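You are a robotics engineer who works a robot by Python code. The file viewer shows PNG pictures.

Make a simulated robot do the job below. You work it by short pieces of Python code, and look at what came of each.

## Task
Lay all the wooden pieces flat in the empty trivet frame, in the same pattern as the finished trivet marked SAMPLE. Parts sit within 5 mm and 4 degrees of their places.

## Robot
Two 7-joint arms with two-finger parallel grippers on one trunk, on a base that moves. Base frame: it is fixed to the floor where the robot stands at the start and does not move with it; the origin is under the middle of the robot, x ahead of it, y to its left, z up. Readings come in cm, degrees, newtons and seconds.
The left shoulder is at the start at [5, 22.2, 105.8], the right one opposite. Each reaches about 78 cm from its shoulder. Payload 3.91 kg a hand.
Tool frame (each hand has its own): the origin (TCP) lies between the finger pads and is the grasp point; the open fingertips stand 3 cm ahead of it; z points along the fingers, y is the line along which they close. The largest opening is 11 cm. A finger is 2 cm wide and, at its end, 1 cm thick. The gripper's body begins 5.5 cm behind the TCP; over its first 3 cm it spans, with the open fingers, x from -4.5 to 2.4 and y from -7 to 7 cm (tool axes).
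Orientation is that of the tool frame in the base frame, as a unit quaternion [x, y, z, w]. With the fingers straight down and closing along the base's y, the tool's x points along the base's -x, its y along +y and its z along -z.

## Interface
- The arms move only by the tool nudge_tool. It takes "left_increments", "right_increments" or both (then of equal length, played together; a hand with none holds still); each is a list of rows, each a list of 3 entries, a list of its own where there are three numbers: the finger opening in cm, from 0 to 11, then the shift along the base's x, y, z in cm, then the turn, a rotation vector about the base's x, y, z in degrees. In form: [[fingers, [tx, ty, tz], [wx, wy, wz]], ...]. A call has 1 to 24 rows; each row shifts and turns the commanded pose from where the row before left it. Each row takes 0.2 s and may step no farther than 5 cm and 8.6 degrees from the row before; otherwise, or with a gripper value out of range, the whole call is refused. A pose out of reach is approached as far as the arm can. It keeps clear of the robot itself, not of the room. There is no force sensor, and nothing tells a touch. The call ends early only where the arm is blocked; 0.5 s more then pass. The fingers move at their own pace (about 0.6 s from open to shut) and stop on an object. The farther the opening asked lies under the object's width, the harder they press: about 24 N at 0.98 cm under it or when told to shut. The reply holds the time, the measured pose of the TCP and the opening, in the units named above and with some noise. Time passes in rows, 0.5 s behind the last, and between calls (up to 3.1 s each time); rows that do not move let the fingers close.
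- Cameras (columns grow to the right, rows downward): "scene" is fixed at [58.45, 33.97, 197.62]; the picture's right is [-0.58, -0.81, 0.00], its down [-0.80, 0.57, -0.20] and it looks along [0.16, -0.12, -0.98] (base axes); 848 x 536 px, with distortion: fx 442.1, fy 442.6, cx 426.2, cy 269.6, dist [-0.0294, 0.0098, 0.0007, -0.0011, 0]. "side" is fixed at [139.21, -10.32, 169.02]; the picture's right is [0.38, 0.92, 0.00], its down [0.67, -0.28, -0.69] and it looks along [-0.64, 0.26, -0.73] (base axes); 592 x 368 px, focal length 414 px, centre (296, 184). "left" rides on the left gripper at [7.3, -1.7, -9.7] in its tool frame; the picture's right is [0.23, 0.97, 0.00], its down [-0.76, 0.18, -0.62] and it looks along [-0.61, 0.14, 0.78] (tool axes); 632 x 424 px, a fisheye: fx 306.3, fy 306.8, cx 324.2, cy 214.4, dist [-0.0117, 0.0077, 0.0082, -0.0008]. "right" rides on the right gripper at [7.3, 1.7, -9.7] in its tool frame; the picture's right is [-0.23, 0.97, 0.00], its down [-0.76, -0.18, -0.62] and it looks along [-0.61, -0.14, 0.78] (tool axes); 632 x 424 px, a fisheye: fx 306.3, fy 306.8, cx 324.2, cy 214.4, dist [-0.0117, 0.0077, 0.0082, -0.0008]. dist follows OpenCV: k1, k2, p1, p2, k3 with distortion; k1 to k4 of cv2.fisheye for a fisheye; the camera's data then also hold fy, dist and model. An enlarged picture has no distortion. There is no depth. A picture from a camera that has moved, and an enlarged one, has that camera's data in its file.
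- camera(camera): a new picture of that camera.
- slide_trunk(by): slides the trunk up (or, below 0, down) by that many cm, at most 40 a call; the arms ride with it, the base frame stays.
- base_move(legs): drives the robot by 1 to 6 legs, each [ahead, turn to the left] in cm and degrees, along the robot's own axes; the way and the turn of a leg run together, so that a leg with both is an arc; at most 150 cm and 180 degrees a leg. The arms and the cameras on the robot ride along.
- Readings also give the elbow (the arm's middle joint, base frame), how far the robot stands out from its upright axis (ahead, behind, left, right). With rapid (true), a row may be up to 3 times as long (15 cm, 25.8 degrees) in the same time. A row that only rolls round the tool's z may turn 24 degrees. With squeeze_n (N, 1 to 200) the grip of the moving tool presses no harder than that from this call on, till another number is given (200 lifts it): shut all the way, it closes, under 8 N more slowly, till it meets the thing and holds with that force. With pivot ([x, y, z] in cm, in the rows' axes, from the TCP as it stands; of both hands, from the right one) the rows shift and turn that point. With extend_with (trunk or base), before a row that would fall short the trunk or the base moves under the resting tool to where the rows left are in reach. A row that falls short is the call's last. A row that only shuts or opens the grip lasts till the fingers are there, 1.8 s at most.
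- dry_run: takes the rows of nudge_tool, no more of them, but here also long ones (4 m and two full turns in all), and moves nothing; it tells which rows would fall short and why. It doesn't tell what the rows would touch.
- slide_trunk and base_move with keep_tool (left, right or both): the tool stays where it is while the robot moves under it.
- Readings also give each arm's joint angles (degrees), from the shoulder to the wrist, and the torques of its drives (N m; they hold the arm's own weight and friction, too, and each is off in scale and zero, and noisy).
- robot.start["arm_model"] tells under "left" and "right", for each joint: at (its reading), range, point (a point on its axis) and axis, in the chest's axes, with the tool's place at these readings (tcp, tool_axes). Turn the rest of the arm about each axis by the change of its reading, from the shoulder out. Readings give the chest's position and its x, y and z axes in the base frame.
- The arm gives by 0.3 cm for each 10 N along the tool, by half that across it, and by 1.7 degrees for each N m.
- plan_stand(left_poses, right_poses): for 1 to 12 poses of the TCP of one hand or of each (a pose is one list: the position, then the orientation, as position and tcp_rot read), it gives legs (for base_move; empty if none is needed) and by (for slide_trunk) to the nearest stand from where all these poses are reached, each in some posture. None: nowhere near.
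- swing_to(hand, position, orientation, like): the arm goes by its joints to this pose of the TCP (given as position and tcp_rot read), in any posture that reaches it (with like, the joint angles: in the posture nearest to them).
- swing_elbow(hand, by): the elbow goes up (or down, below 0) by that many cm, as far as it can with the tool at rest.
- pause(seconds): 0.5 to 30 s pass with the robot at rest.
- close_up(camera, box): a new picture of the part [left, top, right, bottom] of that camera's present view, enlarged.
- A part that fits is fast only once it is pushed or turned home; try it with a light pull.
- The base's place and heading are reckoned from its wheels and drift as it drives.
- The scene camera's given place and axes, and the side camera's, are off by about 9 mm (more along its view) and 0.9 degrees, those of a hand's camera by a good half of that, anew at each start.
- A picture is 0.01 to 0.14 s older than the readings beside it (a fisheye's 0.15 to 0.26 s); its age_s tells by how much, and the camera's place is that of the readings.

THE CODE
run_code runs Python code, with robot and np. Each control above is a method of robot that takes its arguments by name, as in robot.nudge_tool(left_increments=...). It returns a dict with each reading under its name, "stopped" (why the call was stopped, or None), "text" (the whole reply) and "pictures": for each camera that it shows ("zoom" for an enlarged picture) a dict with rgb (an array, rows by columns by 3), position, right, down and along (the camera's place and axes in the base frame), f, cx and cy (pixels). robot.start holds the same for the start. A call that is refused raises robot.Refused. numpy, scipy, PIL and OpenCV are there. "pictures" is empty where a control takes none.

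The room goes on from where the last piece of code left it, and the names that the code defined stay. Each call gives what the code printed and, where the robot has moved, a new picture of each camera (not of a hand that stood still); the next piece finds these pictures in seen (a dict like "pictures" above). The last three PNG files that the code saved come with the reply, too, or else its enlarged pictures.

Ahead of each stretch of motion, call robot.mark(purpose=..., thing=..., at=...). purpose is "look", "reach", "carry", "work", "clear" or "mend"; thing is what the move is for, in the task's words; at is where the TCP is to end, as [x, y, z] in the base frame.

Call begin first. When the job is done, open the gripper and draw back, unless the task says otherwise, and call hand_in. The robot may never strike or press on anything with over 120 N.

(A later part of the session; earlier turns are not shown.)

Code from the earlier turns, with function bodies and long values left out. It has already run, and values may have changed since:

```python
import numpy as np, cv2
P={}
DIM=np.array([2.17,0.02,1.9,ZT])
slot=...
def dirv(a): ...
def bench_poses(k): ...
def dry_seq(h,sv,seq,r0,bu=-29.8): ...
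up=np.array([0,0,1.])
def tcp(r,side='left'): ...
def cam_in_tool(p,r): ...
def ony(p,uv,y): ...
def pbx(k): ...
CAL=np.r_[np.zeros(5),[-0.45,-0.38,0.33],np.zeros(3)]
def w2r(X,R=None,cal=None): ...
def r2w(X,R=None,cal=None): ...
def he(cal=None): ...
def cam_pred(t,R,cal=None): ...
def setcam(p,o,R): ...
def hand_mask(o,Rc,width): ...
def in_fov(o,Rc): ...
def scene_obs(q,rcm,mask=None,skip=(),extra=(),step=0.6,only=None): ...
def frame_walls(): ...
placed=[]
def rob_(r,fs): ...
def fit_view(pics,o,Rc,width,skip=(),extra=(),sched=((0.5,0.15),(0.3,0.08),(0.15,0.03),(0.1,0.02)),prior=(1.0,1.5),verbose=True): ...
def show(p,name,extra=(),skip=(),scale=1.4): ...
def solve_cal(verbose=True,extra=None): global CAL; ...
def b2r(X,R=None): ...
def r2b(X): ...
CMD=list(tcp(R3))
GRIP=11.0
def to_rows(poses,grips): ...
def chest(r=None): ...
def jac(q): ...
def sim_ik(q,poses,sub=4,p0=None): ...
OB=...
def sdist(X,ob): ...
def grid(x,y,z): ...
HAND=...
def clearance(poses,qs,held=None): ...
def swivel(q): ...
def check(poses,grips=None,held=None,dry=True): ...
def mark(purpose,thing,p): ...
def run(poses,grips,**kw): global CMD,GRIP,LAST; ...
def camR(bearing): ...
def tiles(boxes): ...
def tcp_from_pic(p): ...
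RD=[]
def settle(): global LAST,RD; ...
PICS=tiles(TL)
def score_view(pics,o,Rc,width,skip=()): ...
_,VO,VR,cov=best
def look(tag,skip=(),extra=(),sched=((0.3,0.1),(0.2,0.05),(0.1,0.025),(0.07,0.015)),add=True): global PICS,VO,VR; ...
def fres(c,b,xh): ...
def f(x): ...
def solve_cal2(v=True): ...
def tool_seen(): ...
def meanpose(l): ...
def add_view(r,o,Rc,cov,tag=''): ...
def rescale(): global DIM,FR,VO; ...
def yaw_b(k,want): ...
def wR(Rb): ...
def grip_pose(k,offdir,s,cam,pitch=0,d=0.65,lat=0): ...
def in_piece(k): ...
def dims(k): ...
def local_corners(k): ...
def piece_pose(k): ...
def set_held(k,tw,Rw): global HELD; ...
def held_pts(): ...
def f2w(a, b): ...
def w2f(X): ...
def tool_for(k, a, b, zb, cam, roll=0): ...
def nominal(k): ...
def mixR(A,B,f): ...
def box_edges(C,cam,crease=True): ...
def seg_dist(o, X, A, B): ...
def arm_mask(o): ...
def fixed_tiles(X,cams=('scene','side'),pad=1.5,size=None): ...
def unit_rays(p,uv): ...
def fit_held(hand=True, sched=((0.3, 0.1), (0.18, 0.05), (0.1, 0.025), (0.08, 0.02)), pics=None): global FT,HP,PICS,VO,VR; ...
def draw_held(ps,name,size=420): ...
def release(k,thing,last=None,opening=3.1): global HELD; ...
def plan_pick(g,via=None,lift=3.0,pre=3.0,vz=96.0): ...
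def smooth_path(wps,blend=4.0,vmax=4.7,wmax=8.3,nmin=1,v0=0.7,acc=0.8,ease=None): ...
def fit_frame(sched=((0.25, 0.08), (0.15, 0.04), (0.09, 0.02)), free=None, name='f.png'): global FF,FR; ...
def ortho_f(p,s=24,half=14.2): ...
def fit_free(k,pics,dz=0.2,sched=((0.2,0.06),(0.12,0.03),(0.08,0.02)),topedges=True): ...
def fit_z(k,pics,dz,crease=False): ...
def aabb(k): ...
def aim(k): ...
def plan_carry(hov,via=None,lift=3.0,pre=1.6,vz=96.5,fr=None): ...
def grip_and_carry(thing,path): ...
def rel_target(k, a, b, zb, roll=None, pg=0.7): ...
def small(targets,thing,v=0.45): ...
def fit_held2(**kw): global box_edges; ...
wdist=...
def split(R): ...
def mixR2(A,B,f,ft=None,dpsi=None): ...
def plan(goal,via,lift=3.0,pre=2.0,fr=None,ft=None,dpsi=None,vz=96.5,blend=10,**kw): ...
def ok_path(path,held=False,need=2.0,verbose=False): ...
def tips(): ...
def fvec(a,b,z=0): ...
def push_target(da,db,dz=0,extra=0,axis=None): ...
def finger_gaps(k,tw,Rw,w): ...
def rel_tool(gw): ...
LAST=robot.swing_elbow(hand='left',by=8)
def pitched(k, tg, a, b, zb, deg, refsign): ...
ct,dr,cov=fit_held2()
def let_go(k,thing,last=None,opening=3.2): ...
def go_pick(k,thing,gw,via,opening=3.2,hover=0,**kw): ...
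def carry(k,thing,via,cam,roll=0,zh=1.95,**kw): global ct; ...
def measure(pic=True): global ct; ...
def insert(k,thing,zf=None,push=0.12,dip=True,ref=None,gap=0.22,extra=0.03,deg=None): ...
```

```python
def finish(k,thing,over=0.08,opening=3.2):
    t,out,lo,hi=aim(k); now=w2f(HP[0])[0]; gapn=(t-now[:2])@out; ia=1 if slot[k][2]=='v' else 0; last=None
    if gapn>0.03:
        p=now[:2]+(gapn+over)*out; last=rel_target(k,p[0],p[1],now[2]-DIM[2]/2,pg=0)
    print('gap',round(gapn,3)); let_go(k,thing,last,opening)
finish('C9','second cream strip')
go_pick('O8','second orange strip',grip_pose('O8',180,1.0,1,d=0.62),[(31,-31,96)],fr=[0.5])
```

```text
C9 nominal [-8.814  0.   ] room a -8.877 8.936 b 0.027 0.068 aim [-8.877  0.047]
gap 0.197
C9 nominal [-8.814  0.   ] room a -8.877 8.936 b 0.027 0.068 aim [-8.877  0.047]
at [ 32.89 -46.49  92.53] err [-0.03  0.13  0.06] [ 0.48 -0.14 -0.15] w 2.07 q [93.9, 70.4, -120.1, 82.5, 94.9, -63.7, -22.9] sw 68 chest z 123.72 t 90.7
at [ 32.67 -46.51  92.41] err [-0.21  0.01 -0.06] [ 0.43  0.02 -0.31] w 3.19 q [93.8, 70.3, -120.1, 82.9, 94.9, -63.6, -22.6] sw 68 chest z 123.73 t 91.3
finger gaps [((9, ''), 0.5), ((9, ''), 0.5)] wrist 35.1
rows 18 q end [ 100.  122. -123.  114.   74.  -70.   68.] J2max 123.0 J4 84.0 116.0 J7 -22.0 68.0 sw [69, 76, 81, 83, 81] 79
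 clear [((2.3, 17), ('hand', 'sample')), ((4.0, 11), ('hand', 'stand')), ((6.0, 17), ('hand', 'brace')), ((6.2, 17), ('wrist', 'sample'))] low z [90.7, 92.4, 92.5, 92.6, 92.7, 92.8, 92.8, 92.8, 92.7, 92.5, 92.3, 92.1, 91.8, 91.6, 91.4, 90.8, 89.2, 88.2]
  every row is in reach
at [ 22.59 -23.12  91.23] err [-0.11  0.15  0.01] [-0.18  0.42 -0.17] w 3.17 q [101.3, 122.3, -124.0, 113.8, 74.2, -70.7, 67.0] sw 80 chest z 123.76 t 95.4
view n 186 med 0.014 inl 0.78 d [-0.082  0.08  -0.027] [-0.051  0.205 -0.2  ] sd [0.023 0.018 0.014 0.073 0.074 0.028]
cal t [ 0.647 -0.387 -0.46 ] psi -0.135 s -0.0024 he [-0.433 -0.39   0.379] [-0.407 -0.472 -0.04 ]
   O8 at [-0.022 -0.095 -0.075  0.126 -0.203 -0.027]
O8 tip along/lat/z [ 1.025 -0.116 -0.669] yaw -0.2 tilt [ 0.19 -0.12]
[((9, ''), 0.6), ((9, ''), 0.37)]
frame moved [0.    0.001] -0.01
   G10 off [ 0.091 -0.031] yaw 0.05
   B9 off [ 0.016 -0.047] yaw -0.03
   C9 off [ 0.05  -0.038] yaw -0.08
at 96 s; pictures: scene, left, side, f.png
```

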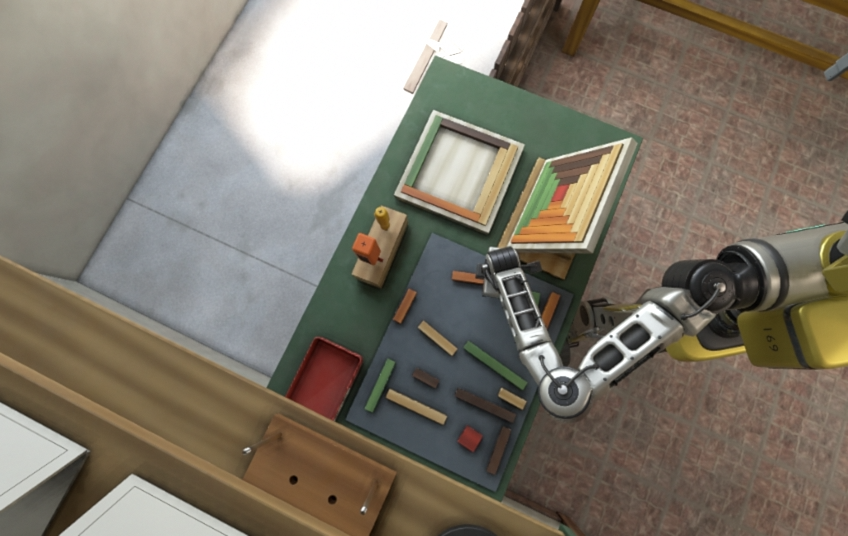

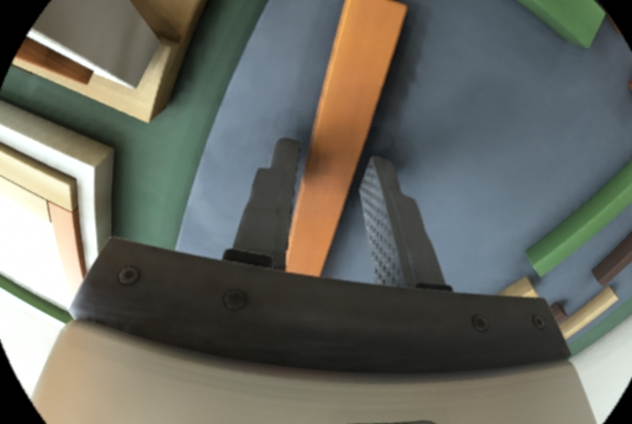

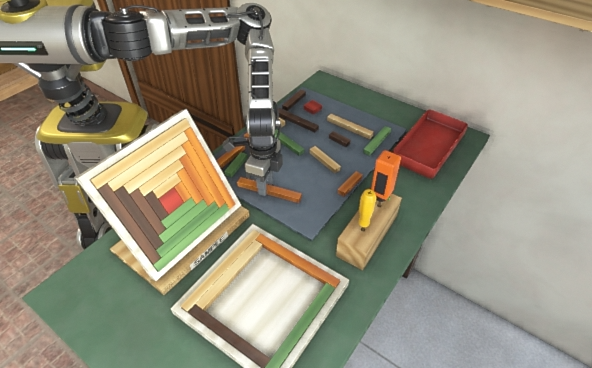

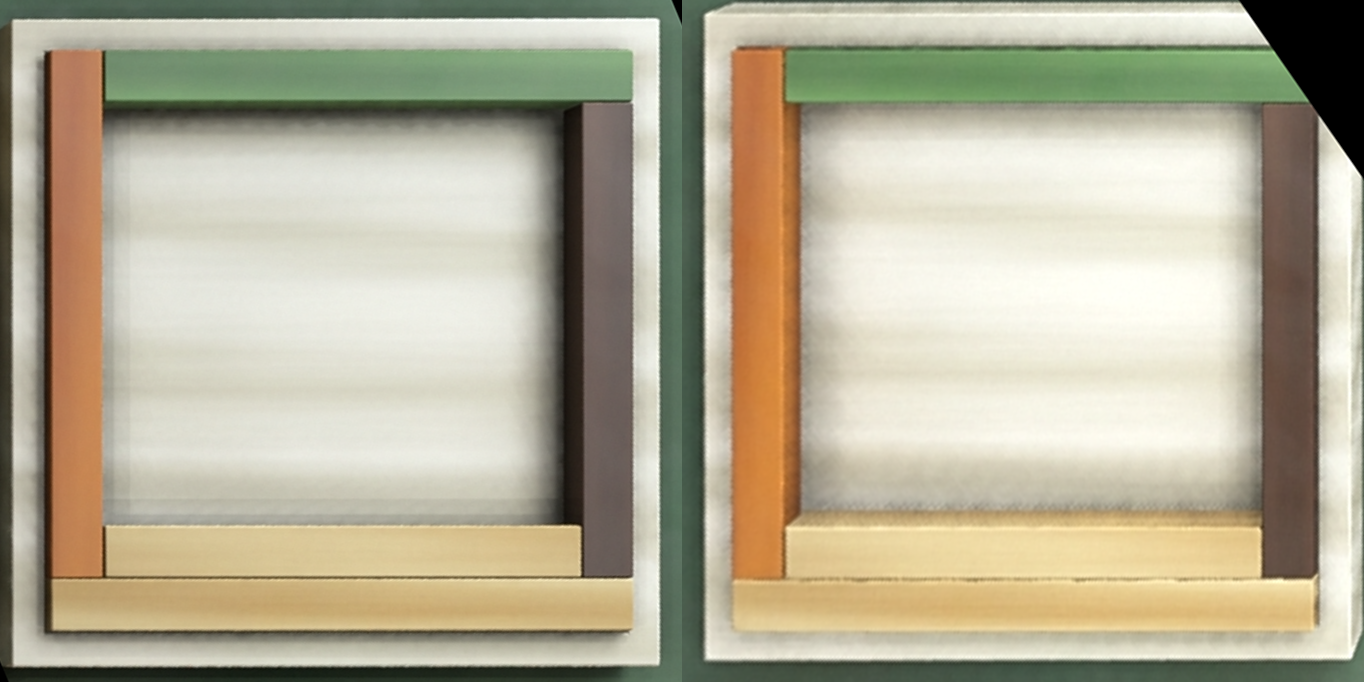

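```python
fit_frame()
def go_pick(k,thing,gw,via,opening=3.2,hover=0,**kw):
    g=w2r(*gw); g=(g[0]+hover*up,g[1]); print('finger gaps',finger_gaps(k,*gw,opening),'wrist',wdist(g).round(1))
    path=plan(g,via,**{'pre':3.0 if not hover else 1.5,**kw})
    if not ok_path(path): print('NOT MOVED'); return False
    mark('reach',thing,g[0]); gs=[opening]*len(path)
    if abs(GRIP-opening)>0.01: gs[:3]=[GRIP]*3
    run(path,gs); settle(); look(k+' at',skip=tuple(placed)); solve_cal2(1); in_piece(k); print(finger_gaps(k,*tool_seen(),LAST['left_width'])); fit_frame(); return True
carry('O8','second orange strip',[(33,-27,96.8)],180)
```

```text
frame moved [-0.001  0.   ] 0.0
   C11 off [ 0.07  -0.044] yaw -0.01
   O10 off [0.047 0.037] yaw 0.08
   G10 off [ 0.092 -0.032] yaw 0.05
   B9 off [ 0.016 -0.048] yaw -0.03
   C9 off [ 0.047 -0.037] yaw -0.07
O8 nominal [1.102 8.814] room a 1.116 1.23 b -8.902 8.881 aim [1.173 8.881]
held [-1.026  0.     3.052] wrist 52.8 53.2
rows 11 q end [  91.   69. -124.   58.  109.  -63.   40.] J2max 123.0 J4 58.0 116.0 J7 40.0 68.0 sw [82, 81, 64] 60
 clear [((1.0, 5), ('piece', 'block')), ((2.0, 1), ('hand', 'sample')), ((3.7, 3), ('piece', 'sample')), ((4.5, 3), ('piece', 'stand'))] low z [88.7, 90.6, 91.5, 92.4, 92.6, 92.2, 91.9, 91.6, 90.9, 89.8, 88.1]
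  every row is in reach
NOT MOVED
at 96 s; pictures: scene, side, f.png
```

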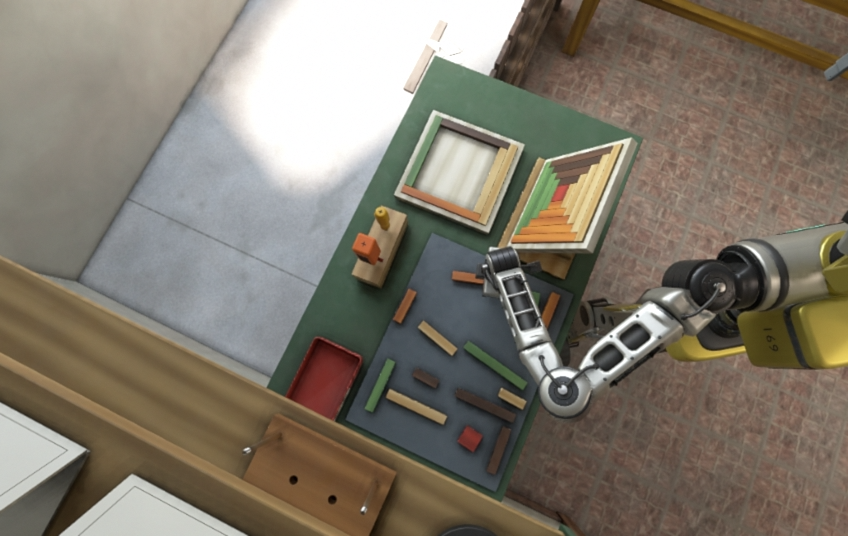

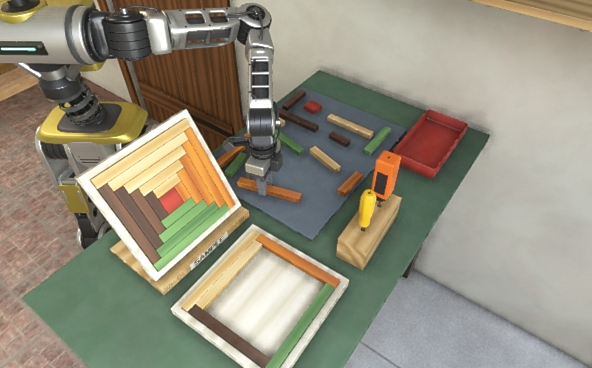

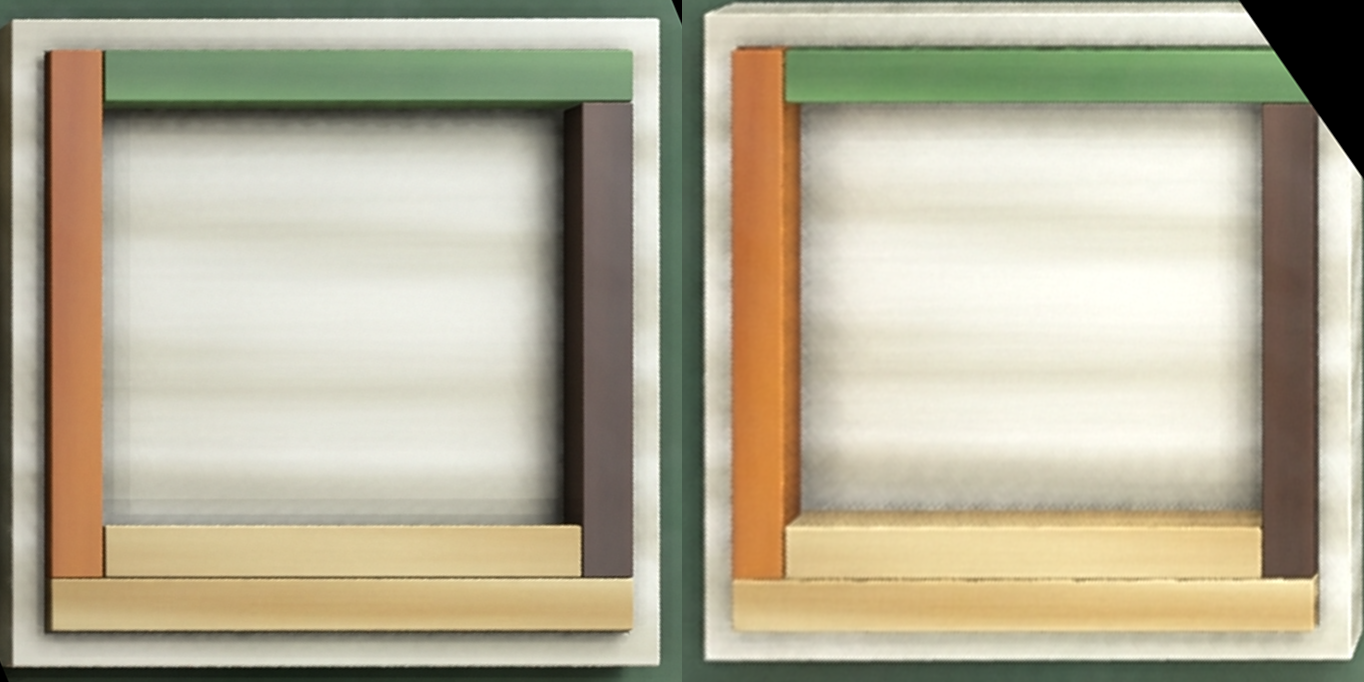

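```python
carry('O8','second orange strip',[(31.5,-33,97.3)],180,lift=[1.0,0.3,3.0])
```

```text
O8 nominal [1.102 8.814] room a 1.116 1.23 b -8.902 8.881 aim [1.173 8.881]
held [-1.026  0.     3.052] wrist 52.8 53.2
rows 11 q end [  91.   69. -123.   58.  109.  -63.   41.] J2max 123.0 J4 58.0 115.0 J7 41.0 67.0 sw [82, 81, 64] 60
 clear [((0.5, 3), ('piece', 'sample')), ((2.1, 1), ('hand', 'sample')), ((3.7, 2), ('piece', 'stand')), ((3.9, 5), ('piece', 'block'))] low z [88.6, 90.5, 91.4, 92.4, 92.9, 92.7, 92.1, 91.7, 90.8, 89.8, 88.1]
  every row is in reach
NOT MOVED
at 96 s; pictures: scene, side
```

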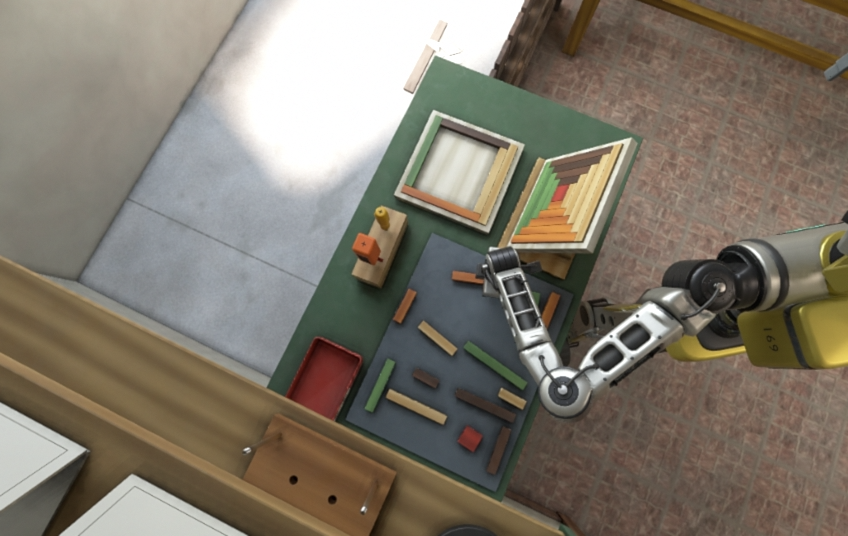

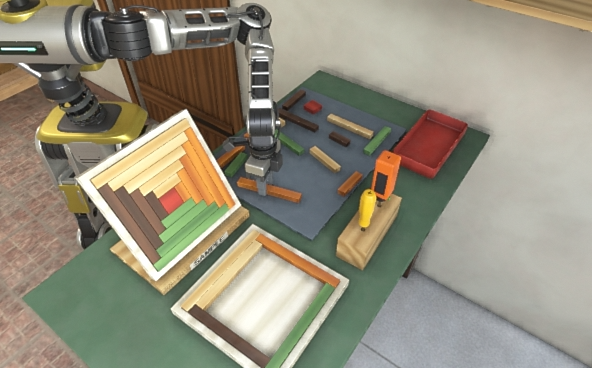

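```python
def quick_clear(path,held):
    H=np.r_[HAND,held_pts()] if held else HAND; ps=[tuple(CMD)]+path; X=[]
    for a,b in zip(ps[2:-1],ps[3:]):
        X.append(b[1].apply(H)+b[0]); X.append(mixR(a[1],b[1],0.5).apply(H)+(a[0]+b[0])/2)
    B=r2b(np.concatenate(X)); return min(sdist(B,ob).min() for ob in OB)
def auto_via(goal,held,**kw):
    a=r2b(CMD[0])[0]; b=r2b(goal[0])[0]; best=None; vm=min(max(a[1],b[1])-0.5,-19)
    for u1 in (27,30,33,36,39):
        for u2 in (31,33.5,36,39):
            via=[(u1,vm,97),(u2,-35,97)]
            if a[1]<b[1]: via=via[::-1]
            path=plan(goal,via,**kw); c=quick_clear(path,held); Ln=np.linalg.norm(np.diff([CMD[0]]+[p for p,_ in path],axis=0),axis=1).sum()
            s=min(c,4.0)-0.12*Ln
            if best is None or s>best[0]: best=(s,via,c)
    print('via',best[1],round(best[2],1)); return best[1]
_carry=carry
def carry(k,thing,via,cam,roll=0,zh=2.0,**kw):
    if via is None:
        set_held(k,*tool_seen()); t,out,lo,hi=aim(k); hov=w2r(*tool_for(k,*(t-0.3*out),zh,cam,roll)); via=auto_via(hov,True,**{'pre':1.6,**kw})
    return _carry(k,thing,via,cam,roll,zh,**kw)
_gp=go_pick
def go_pick(k,thing,gw,via,opening=3.2,hover=0,**kw):
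    if via is None:
        g=w2r(*gw); via=auto_via((g[0]+hover*up,g[1]),False,**{'pre':3.0 if not hover else 1.5,**kw})
    return _gp(k,thing,gw,via,opening,hover,**kw)
carry('O8','second orange strip',None,180,lift=[1.0,0.3,3.0])
```

```text
O8 nominal [1.102 8.814] room a 1.116 1.23 b -8.902 8.881 aim [1.173 8.881]
via [(33, np.float64(-23.81924894072406), 97), (33.5, -35, 97)] 3.4
O8 nominal [1.102 8.814] room a 1.116 1.23 b -8.902 8.881 aim [1.173 8.881]
held [-1.026  0.     3.052] wrist 52.8 53.2
rows 12 q end [  91.   69. -123.   58.  109.  -64.   41.] J2max 123.0 J4 58.0 115.0 J7 41.0 67.0 sw [82, 84, 68] 61
 clear [((2.4, 0), ('hand', 'sample')), ((3.9, 5), ('piece', 'block')), ((4.6, 5), ('piece', 'sample')), ((4.8, 5), ('piece', 'stand'))] low z [88.5, 90.4, 91.5, 92.7, 93.2, 93.1, 92.7, 92.2, 91.7, 90.8, 89.8, 88.1]
  every row is in reach
at [ 22.58 -23.11  91.21] err [-0.13  0.16  0.  ] [-0.18  0.42 -0.17] w 2.05 q [101.3, 122.3, -124.0, 113.8, 74.2, -70.7, 66.9] sw 80 chest z 123.76 t 96.4
at [ 41.85 -39.18  93.66] err [0.01 0.03 0.03] [-0.03  0.28 -0.41] w 2.05 q [93.8, 69.5, -123.5, 58.3, 108.2, -66.0, 40.7] sw 62 chest z 123.72 t 99.0
fixed (203, 0.011) hand (46, 0.018) static (123, 0.007) {'scs': 48, 'sce': 20, 'sis': 122, 'sie': 13, 'has': 44, 'hae': 2}
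 cam d [ 0.085 -0.038 -0.098] [-0.002 -0.077  0.048]  in hand [-1.045 -0.     3.106] d [-0.019 -0.     0.054] rot [-0.177 -0.116 -0.061]  sd [0.011 0.009 0.022]
 centre [1.232 8.525 2.618] nominal [1.102 8.814] yaw -0.19 bottom z [1.896 1.879 1.891 1.908] a range -7.56 10.03 b range 7.41 9.64
at 100 s; pictures: scene, left, side, a.png, b.png
```

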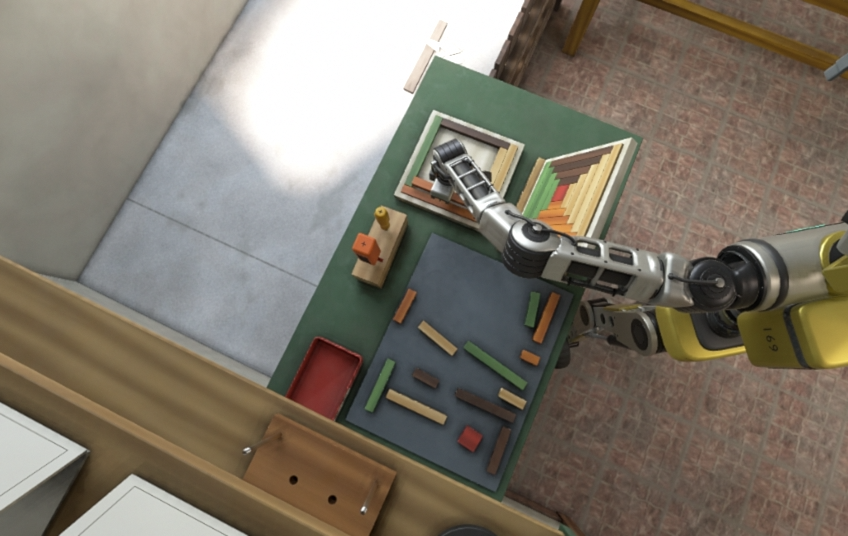

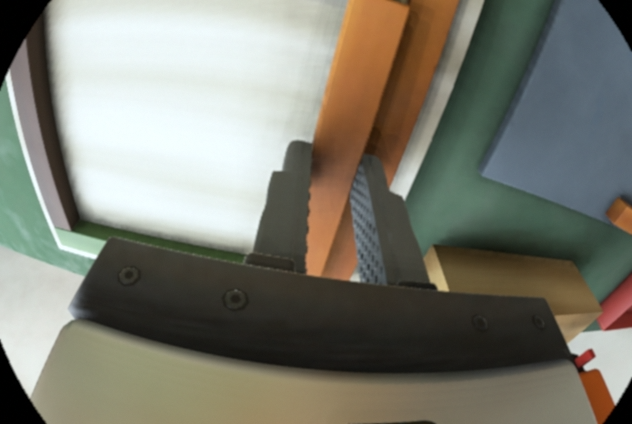

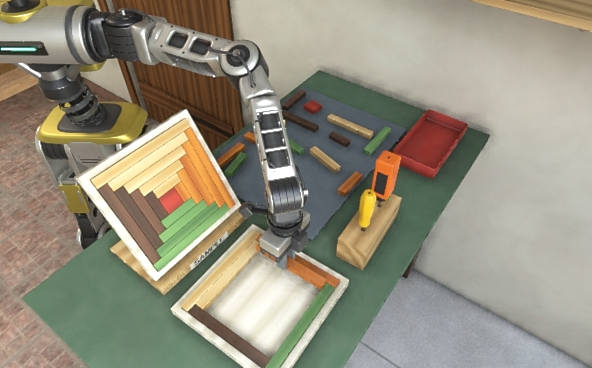

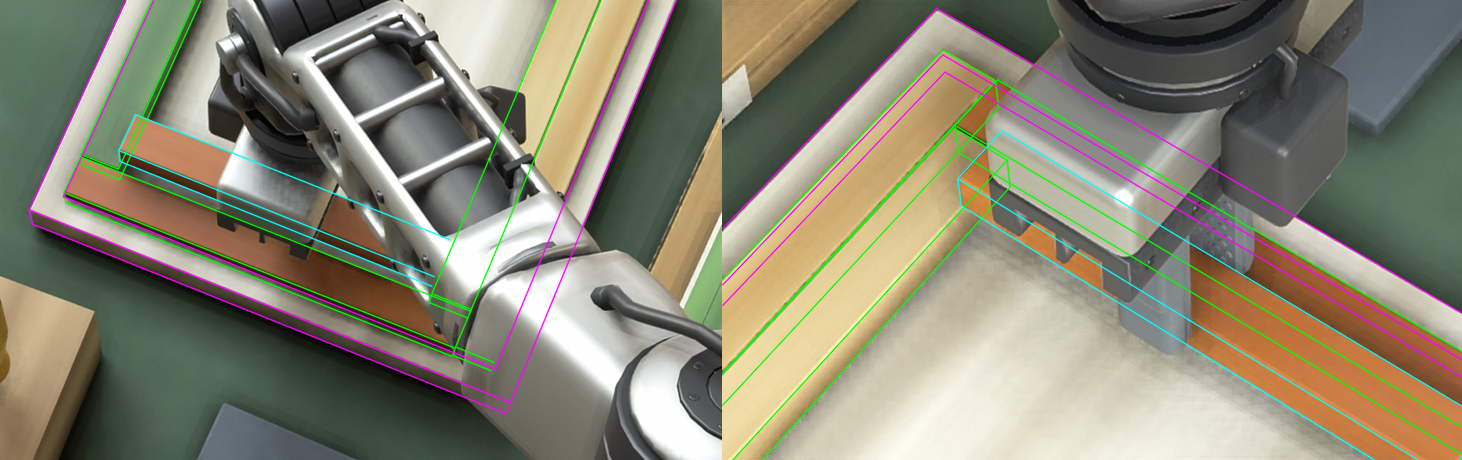

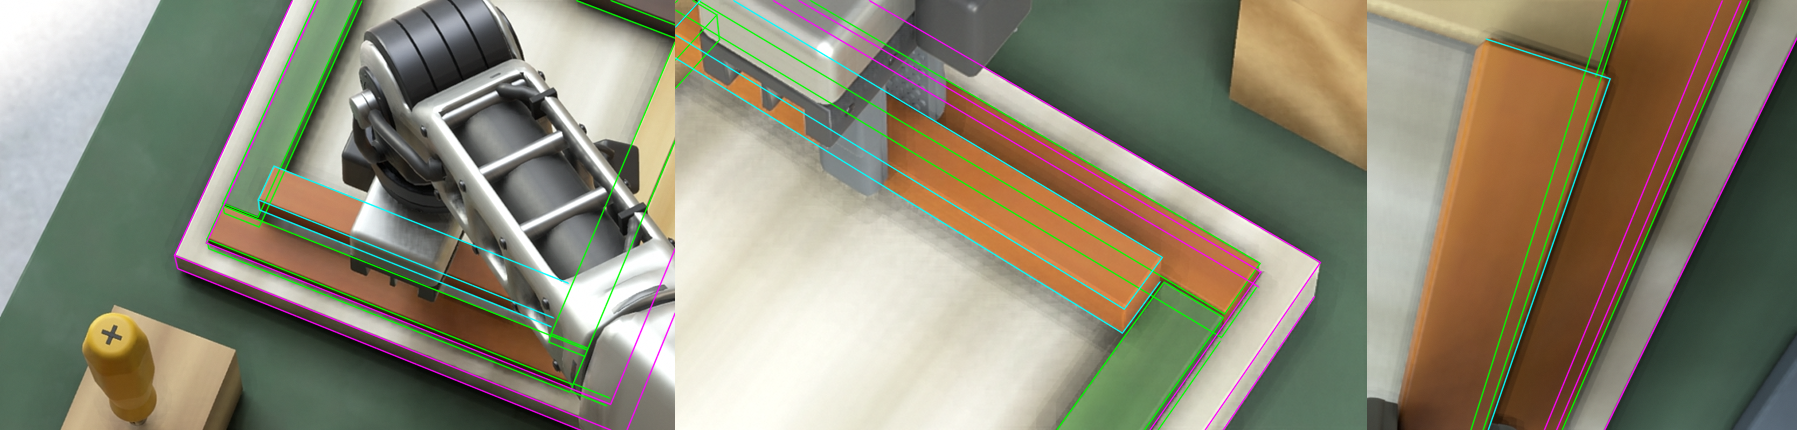

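```python
insert('O8','second orange strip',ref=-1,extra=0.12,push=0.03)
```

```text
O8 nominal [1.102 8.814] room a 1.116 1.23 b -8.902 8.881 aim [1.173 8.881]
zf 0.79 ref -1
at [ 41.75 -38.76  92.54] err [0.04 0.1  0.01] [-0.17 -0.08 -0.23] w 2.05 q [89.6, 70.5, -119.0, 58.9, 106.4, -65.2, 41.1] sw 63 chest z 123.71 t 101.1
fixed (161, 0.01) hand (46, 0.014) static (100, 0.01) {'scs': 20, 'sce': 16, 'sis': 119, 'sie': 6, 'has': 44, 'hae': 2}
 cam d [ 0.023 -0.09  -0.035] [-0.021  0.029  0.011]  in hand [-0.991 -0.015  3.101] d [ 0.054 -0.015 -0.005] rot [-0.285 -0.157  0.06 ]  sd [0.013 0.01  0.023]
 centre [1.02  8.911 1.566] nominal [1.102 8.814] yaw -0.09 bottom z [0.818 0.861 0.864 0.822] a range -7.77 9.81 b range 7.82 10.01
at 102 s; pictures: scene, left, side, a.png, b.png
```

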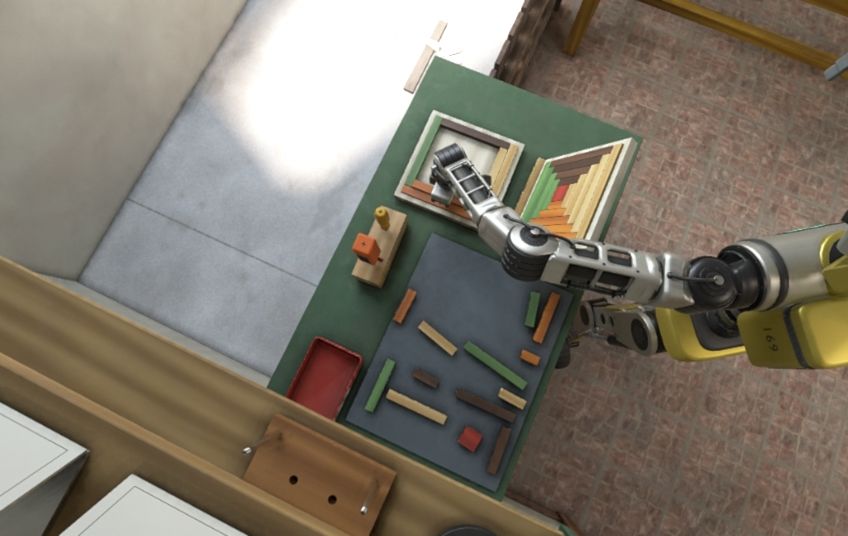

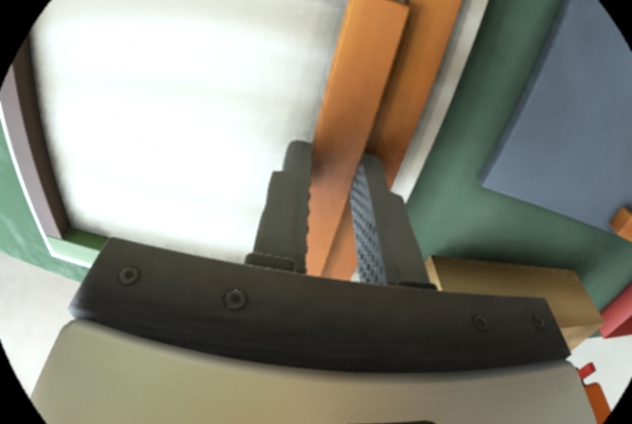

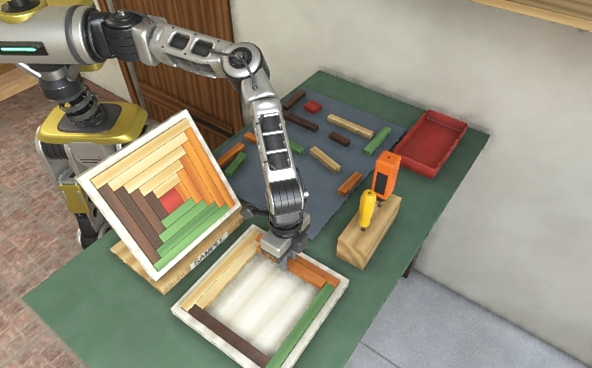

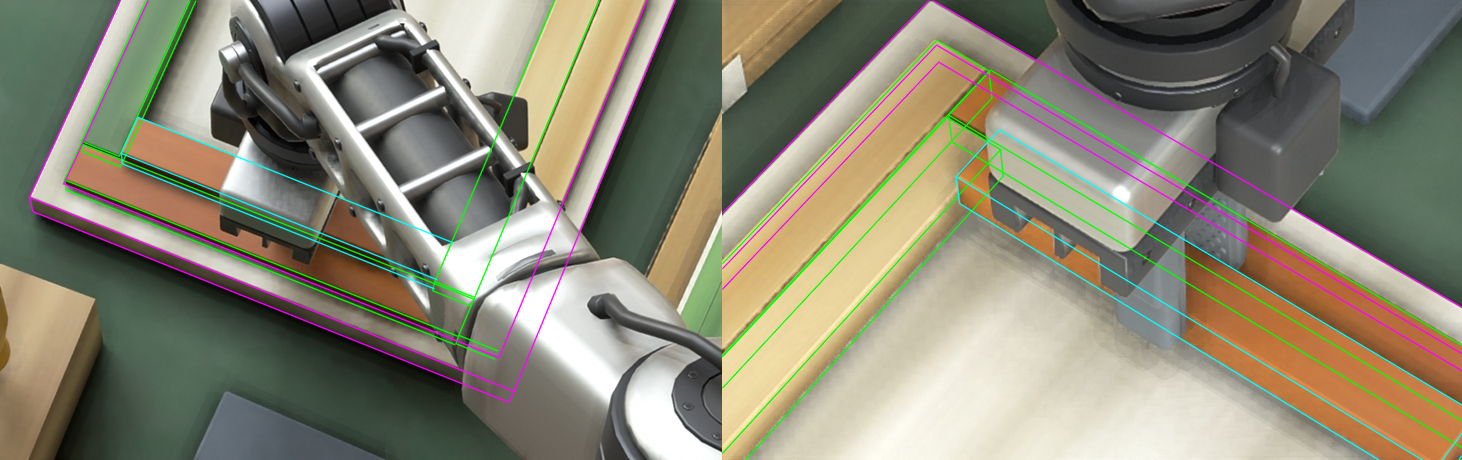

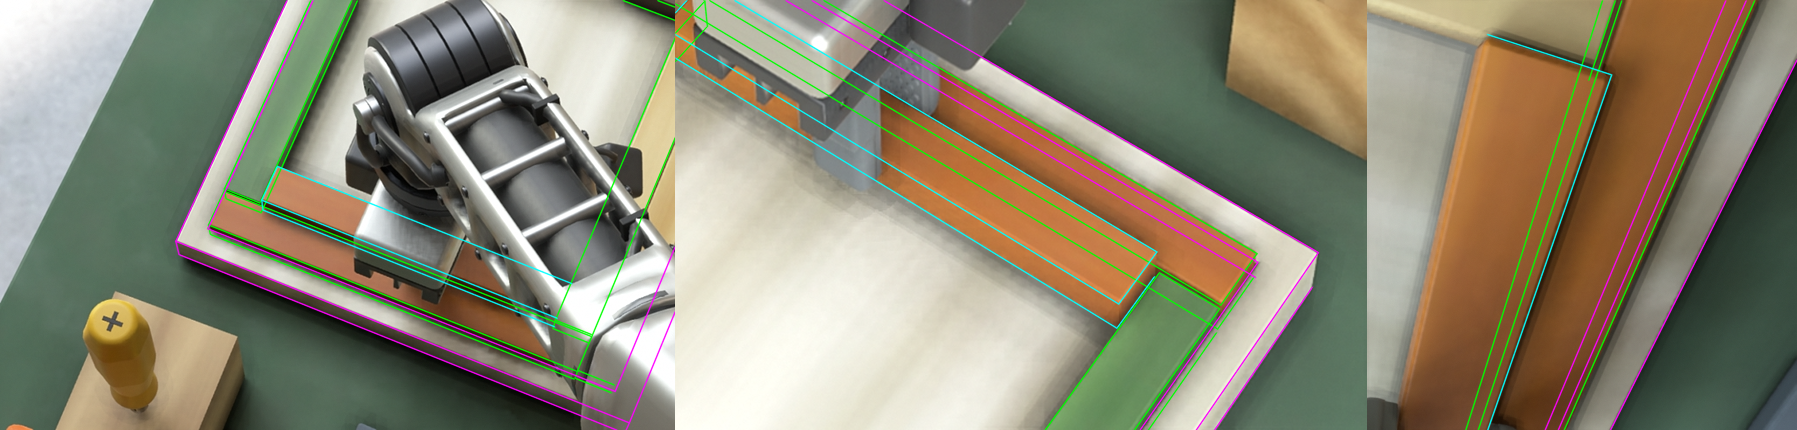

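```python
finish('O8','second orange strip',over=0.0)
go_pick('G8','second green strip',grip_pose('G8',0,4.0,-1,d=0.65),None)
```

```text
O8 nominal [1.102 8.814] room a 1.116 1.23 b -8.902 8.881 aim [1.173 8.881]
gap -0.029
O8 nominal [1.102 8.814] room a 1.116 1.23 b -8.902 8.881 aim [1.173 8.881]
at [ 41.71 -38.72  92.49] err [-0.01  0.11 -0.04] [-0.1   0.06 -0.12] w 3.17 q [89.5, 70.6, -119.0, 58.9, 106.4, -65.1, 41.0] sw 63 chest z 123.71 t 102.2
via [(39, -35, 97), (27, -19, 97)] 6.6
finger gaps [((4.82, 'C5'), 0.5), ((6.1, 'C5'), 0.5)] wrist 38.5
rows 14 q end [  91.  147. -117.  106.   81.  -64.    5.] J2max 147.0 J4 61.0 110.0 J7 5.0 45.0 sw [65, 82, 85, 74] 73
 clear [((6.7, 2), ('hand', 'yellow')), ((6.9, 0), ('hand', 'block')), ((7.8, 0), ('upper', 'sample')), ((7.9, 5), ('hand', 'sample'))] low z [90.8, 92.8, 93.8, 94.0, 94.0, 94.0, 93.8, 93.4, 92.8, 92.2, 91.6, 91.0, 89.2, 88.2]
  every row is in reach
at [17.2  -4.92 91.06] err [ 0.02  0.21 -0.13] [-0.04  0.23 -0.28] w 3.17 q [79.4, 141.7, -119.2, 105.1, 89.0, -53.7, 5.4] sw 59 chest z 123.75 t 105.4
view n 183 med 0.0105 inl 0.93 d [0.031 0.214 0.212] [-0.395  0.332 -0.059] sd [0.018 0.012 0.016 0.048 0.071 0.03 ]
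cal t [ 0.653 -0.385 -0.472] psi -0.144 s -0.0024 he [-0.436 -0.388  0.376] [-0.398 -0.456 -0.044]
   G8 at [-0.003 -0.018  0.281 -0.342  0.095  0.209]
G8 tip along/lat/z [-4.006 -0.128 -0.5  ] yaw -0.06 tilt [0.43  0.252]
[((4.81, 'C5'), 0.61), ((6.01, 'C5'), 0.36)]
frame moved [0.    0.003] -0.01
   C11 off [-0.01  -0.051] yaw 0.02
   O10 off [ 0.041 -0.006] yaw 0.15
   G10 off [ 0.088 -0.032] yaw 0.08
   B9 off [ 0.018 -0.049] yaw -0.04
   C9 off [-0.034 -0.03 ] yaw 0.2
   O8 off [-0.041  0.024] yaw 0.05
at 106 s; pictures: scene, left, side, f.png
```

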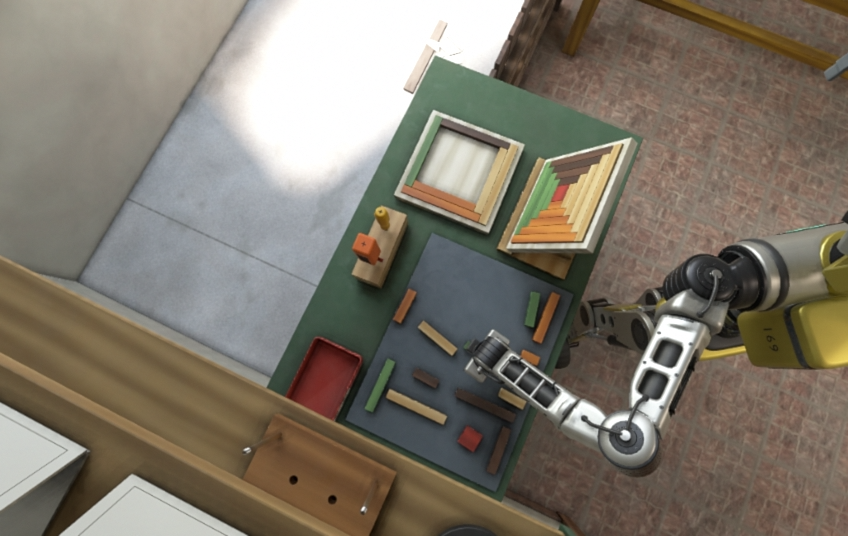

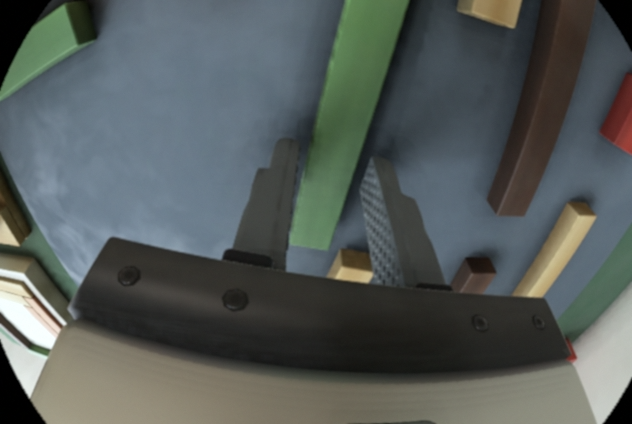

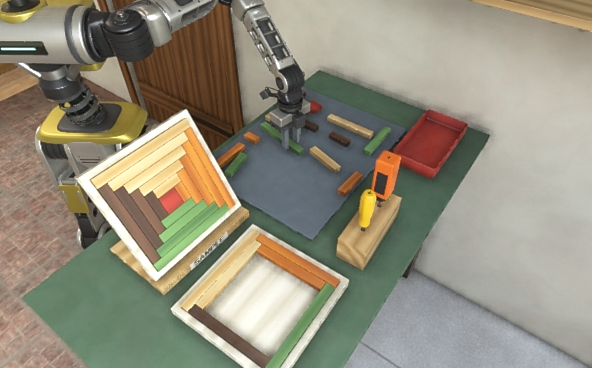

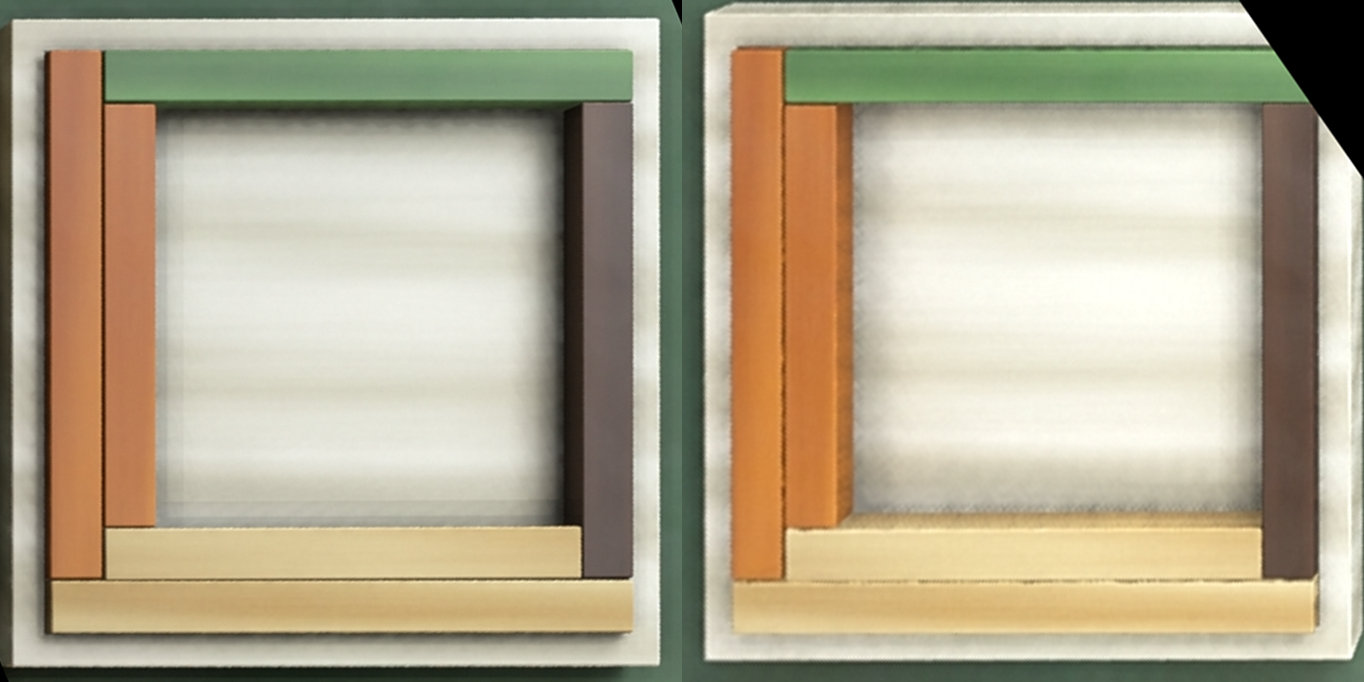

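```python
def tool_seen(fuse=True):
    ht,hr=he(); Rt=VR*hr.inv(); t_=VO-Rt.apply(ht)/(1+CAL[4])
    if not fuse: return t_,Rt
    t2,R2_=r2w(*meanpose([tcp(x) for x in RD])); t_=t_.copy(); t_[2]=0.4*t_[2]+0.6*t2[2]
    return t_,mixR(Rt,R2_,0.6)
def need_roll(k,cam,dmax=57.3):
    set_held(k,*tool_seen()); t,out,lo,hi=aim(k)
    for r_ in range(0,30):
        if wdist(w2r(*tool_for(k,*t,0.2,cam,r_)))<=dmax: return r_
rl=need_roll('G8',270); print(rl)
carry('G8','second green strip',None,270,roll=rl,ft=[0,0.25])
```

```text
G8 nominal [ 8.814 -1.102] room a -6.655 8.934 b -1.189 -1.04 aim [ 8.934 -1.114]
16
G8 nominal [ 8.814 -1.102] room a -6.655 8.934 b -1.189 -1.04 aim [ 8.934 -1.114]
via [(36, -19, 97), (36, -35, 97)] 4.2
G8 nominal [ 8.814 -1.102] room a -6.655 8.934 b -1.189 -1.04 aim [ 8.934 -1.114]
held [4.012 0.    3.098] wrist 56.4 57.1
rows 18 q end [ 74.  55. -94.  35.  89. -59. 130.] J2max 143.0 J4 35.0 108.0 J7 6.0 133.0 sw [60, 67, 75, 78, 76] 75
 clear [((3.1, 17), ('upper', 'sample')), ((4.2, 7), ('piece', 'sample')), ((4.7, 7), ('piece', 'stand')), ((5.5, 11), ('piece', 'block'))] low z [88.6, 90.5, 90.9, 91.4, 92.0, 92.5, 92.8, 93.0, 93.0, 92.9, 92.7, 92.3, 92.0, 91.7, 91.5, 90.9, 89.8, 88.1]
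  every row is in reach
at [17.18 -4.94 91.05] err [ 0.02  0.19 -0.15] [-0.04  0.23 -0.28] w 2.08 q [79.5, 141.7, -119.2, 105.2, 89.0, -53.7, 5.5] sw 59 chest z 123.74 t 106.5
at [ 49.41 -44.6   93.68] err [ 0.    0.03 -0.12] [-0.32 -0.24  0.02] w 2.08 q [70.3, 57.7, -81.6, 39.7, 79.6, -64.0, 131.2] sw 85 chest z 123.72 t 110.4
fixed (152, 0.005) hand (48, 0.005) static (92, 0.014) {'sce': 13, 'scs': 16, 'sis': 109, 'sie': 14, 'has': 48}
 cam d [-0.001 -0.009  0.04 ] [-0.036 -0.054  0.053]  in hand [ 4.002 -0.015  3.18 ] d [-0.01  -0.015  0.082] rot [ 0.127  0.212 -0.285]  sd [0.012 0.01  0.03 ]
 centre [ 8.432 -1.123  2.931] nominal [ 8.814 -1.102] yaw 0.24 bottom z [2.644 2.424 1.826 2.045] a range 7.16 9.71 b range -9.93 7.68
at 111 s; pictures: scene, left, side, a.png, b.png
```

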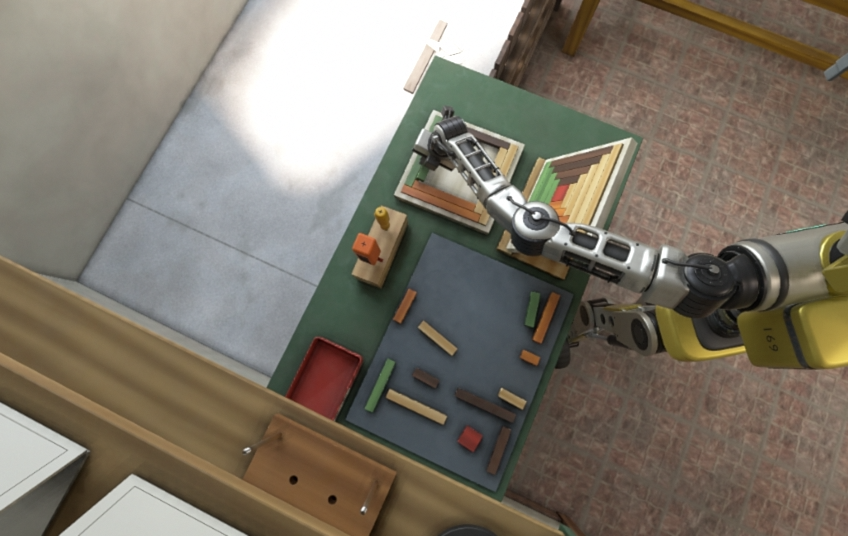

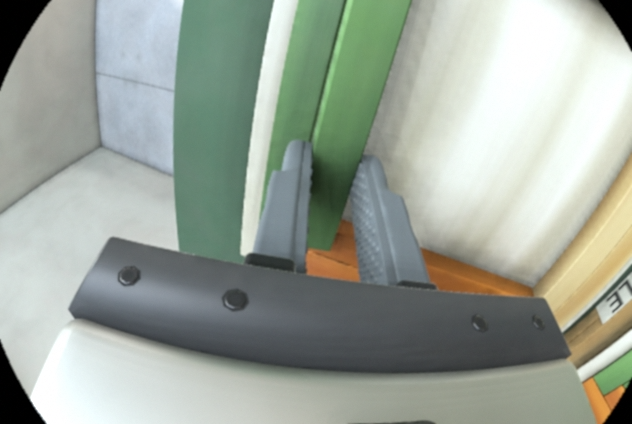

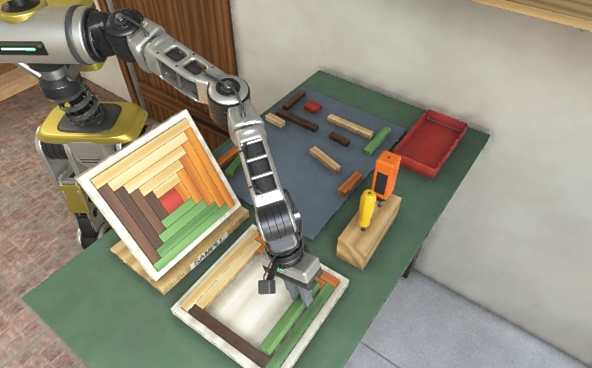

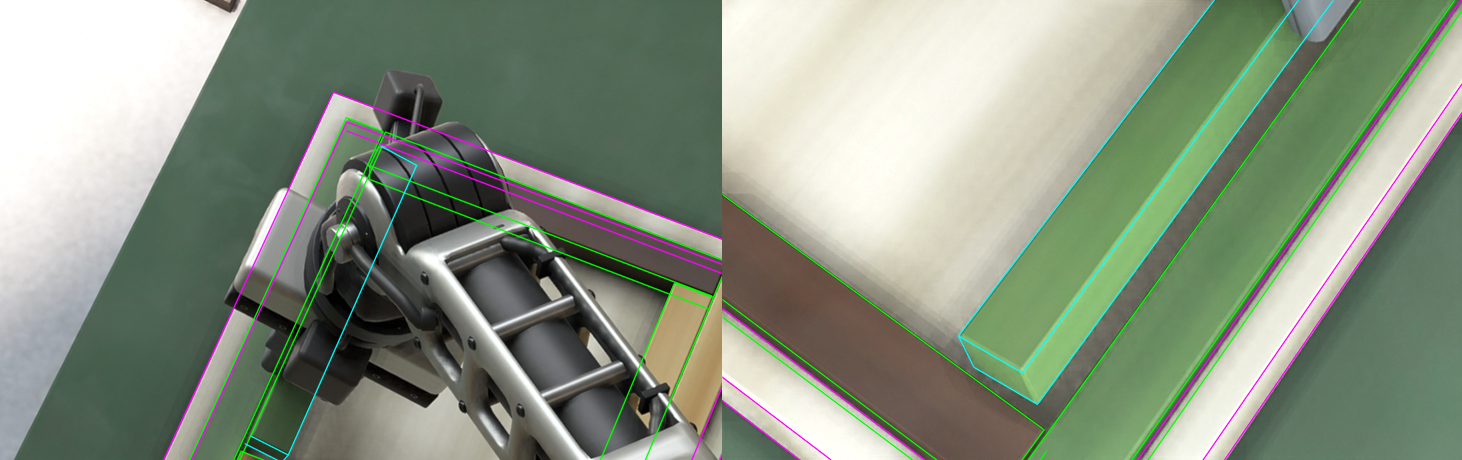

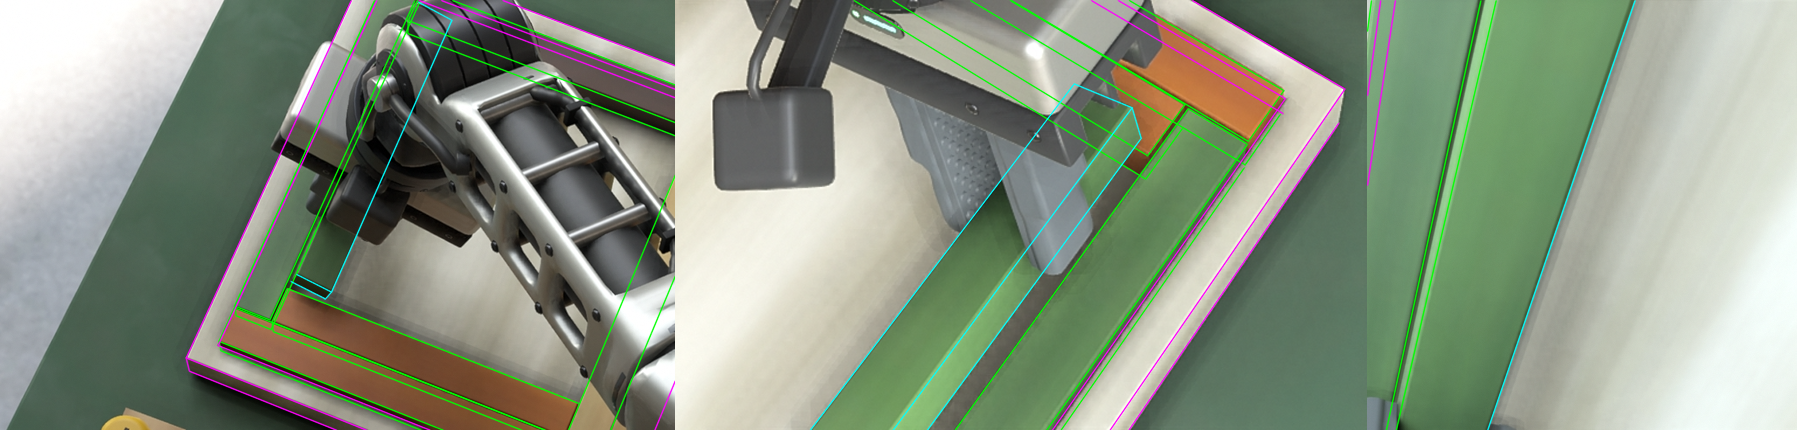

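```python
print(clearance([tuple(CMD)],[LAST['left_joint angles']],held_pts()))
insert('G8','second green strip',zf=0.12,ref=1,extra=0.05,push=-0.15,gap=0.25)
print(clearance([tuple(CMD)],[LAST['left_joint angles']],held_pts()))
```

```text
[((3.2, 0), ('upper', 'sample')), ((8.1, 0), ('fore', 'sample')), ((10.0, 0), ('piece', 'block')), ((12.1, 0), ('hand', 'block'))]
G8 nominal [ 8.814 -1.102] room a -6.655 8.934 b -1.189 -1.04 aim [ 8.934 -1.114]
zf 0.12 ref 1
at [ 49.62 -44.6   92.08] err [0.09 0.04 0.05] [-0.14  0.1  -0.38] w 2.08 q [68.7, 54.9, -81.2, 35.0, 79.9, -62.4, 128.7] sw 85 chest z 123.72 t 112.3
fixed (73, 0.003) hand (46, 0.013) static (89, 0.022) {'sce': 2, 'scs': 16, 'sis': 52, 'sie': 3, 'has': 46}
 cam d [-0.022 -0.032 -0.007] [-0.024 -0.152  0.016]  in hand [ 4.041 -0.081  3.089] d [ 0.039 -0.066 -0.091] rot [-0.165 -0.052 -0.16 ]  sd [0.023 0.03  0.048]
 centre [ 8.622 -1.169  1.288] nominal [ 8.814 -1.102] yaw -0.44 bottom z [0.82  0.947 0.36  0.233] a range 7.32 9.93 b range -9.97 7.64
[((2.5, 0), ('upper', 'sample')), ((7.3, 0), ('fore', 'sample')), ((10.0, 0), ('piece', 'block')), ((11.3, 0), ('hand', 'block'))]
at 113 s; pictures: scene, left, side, a.png, b.png
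```

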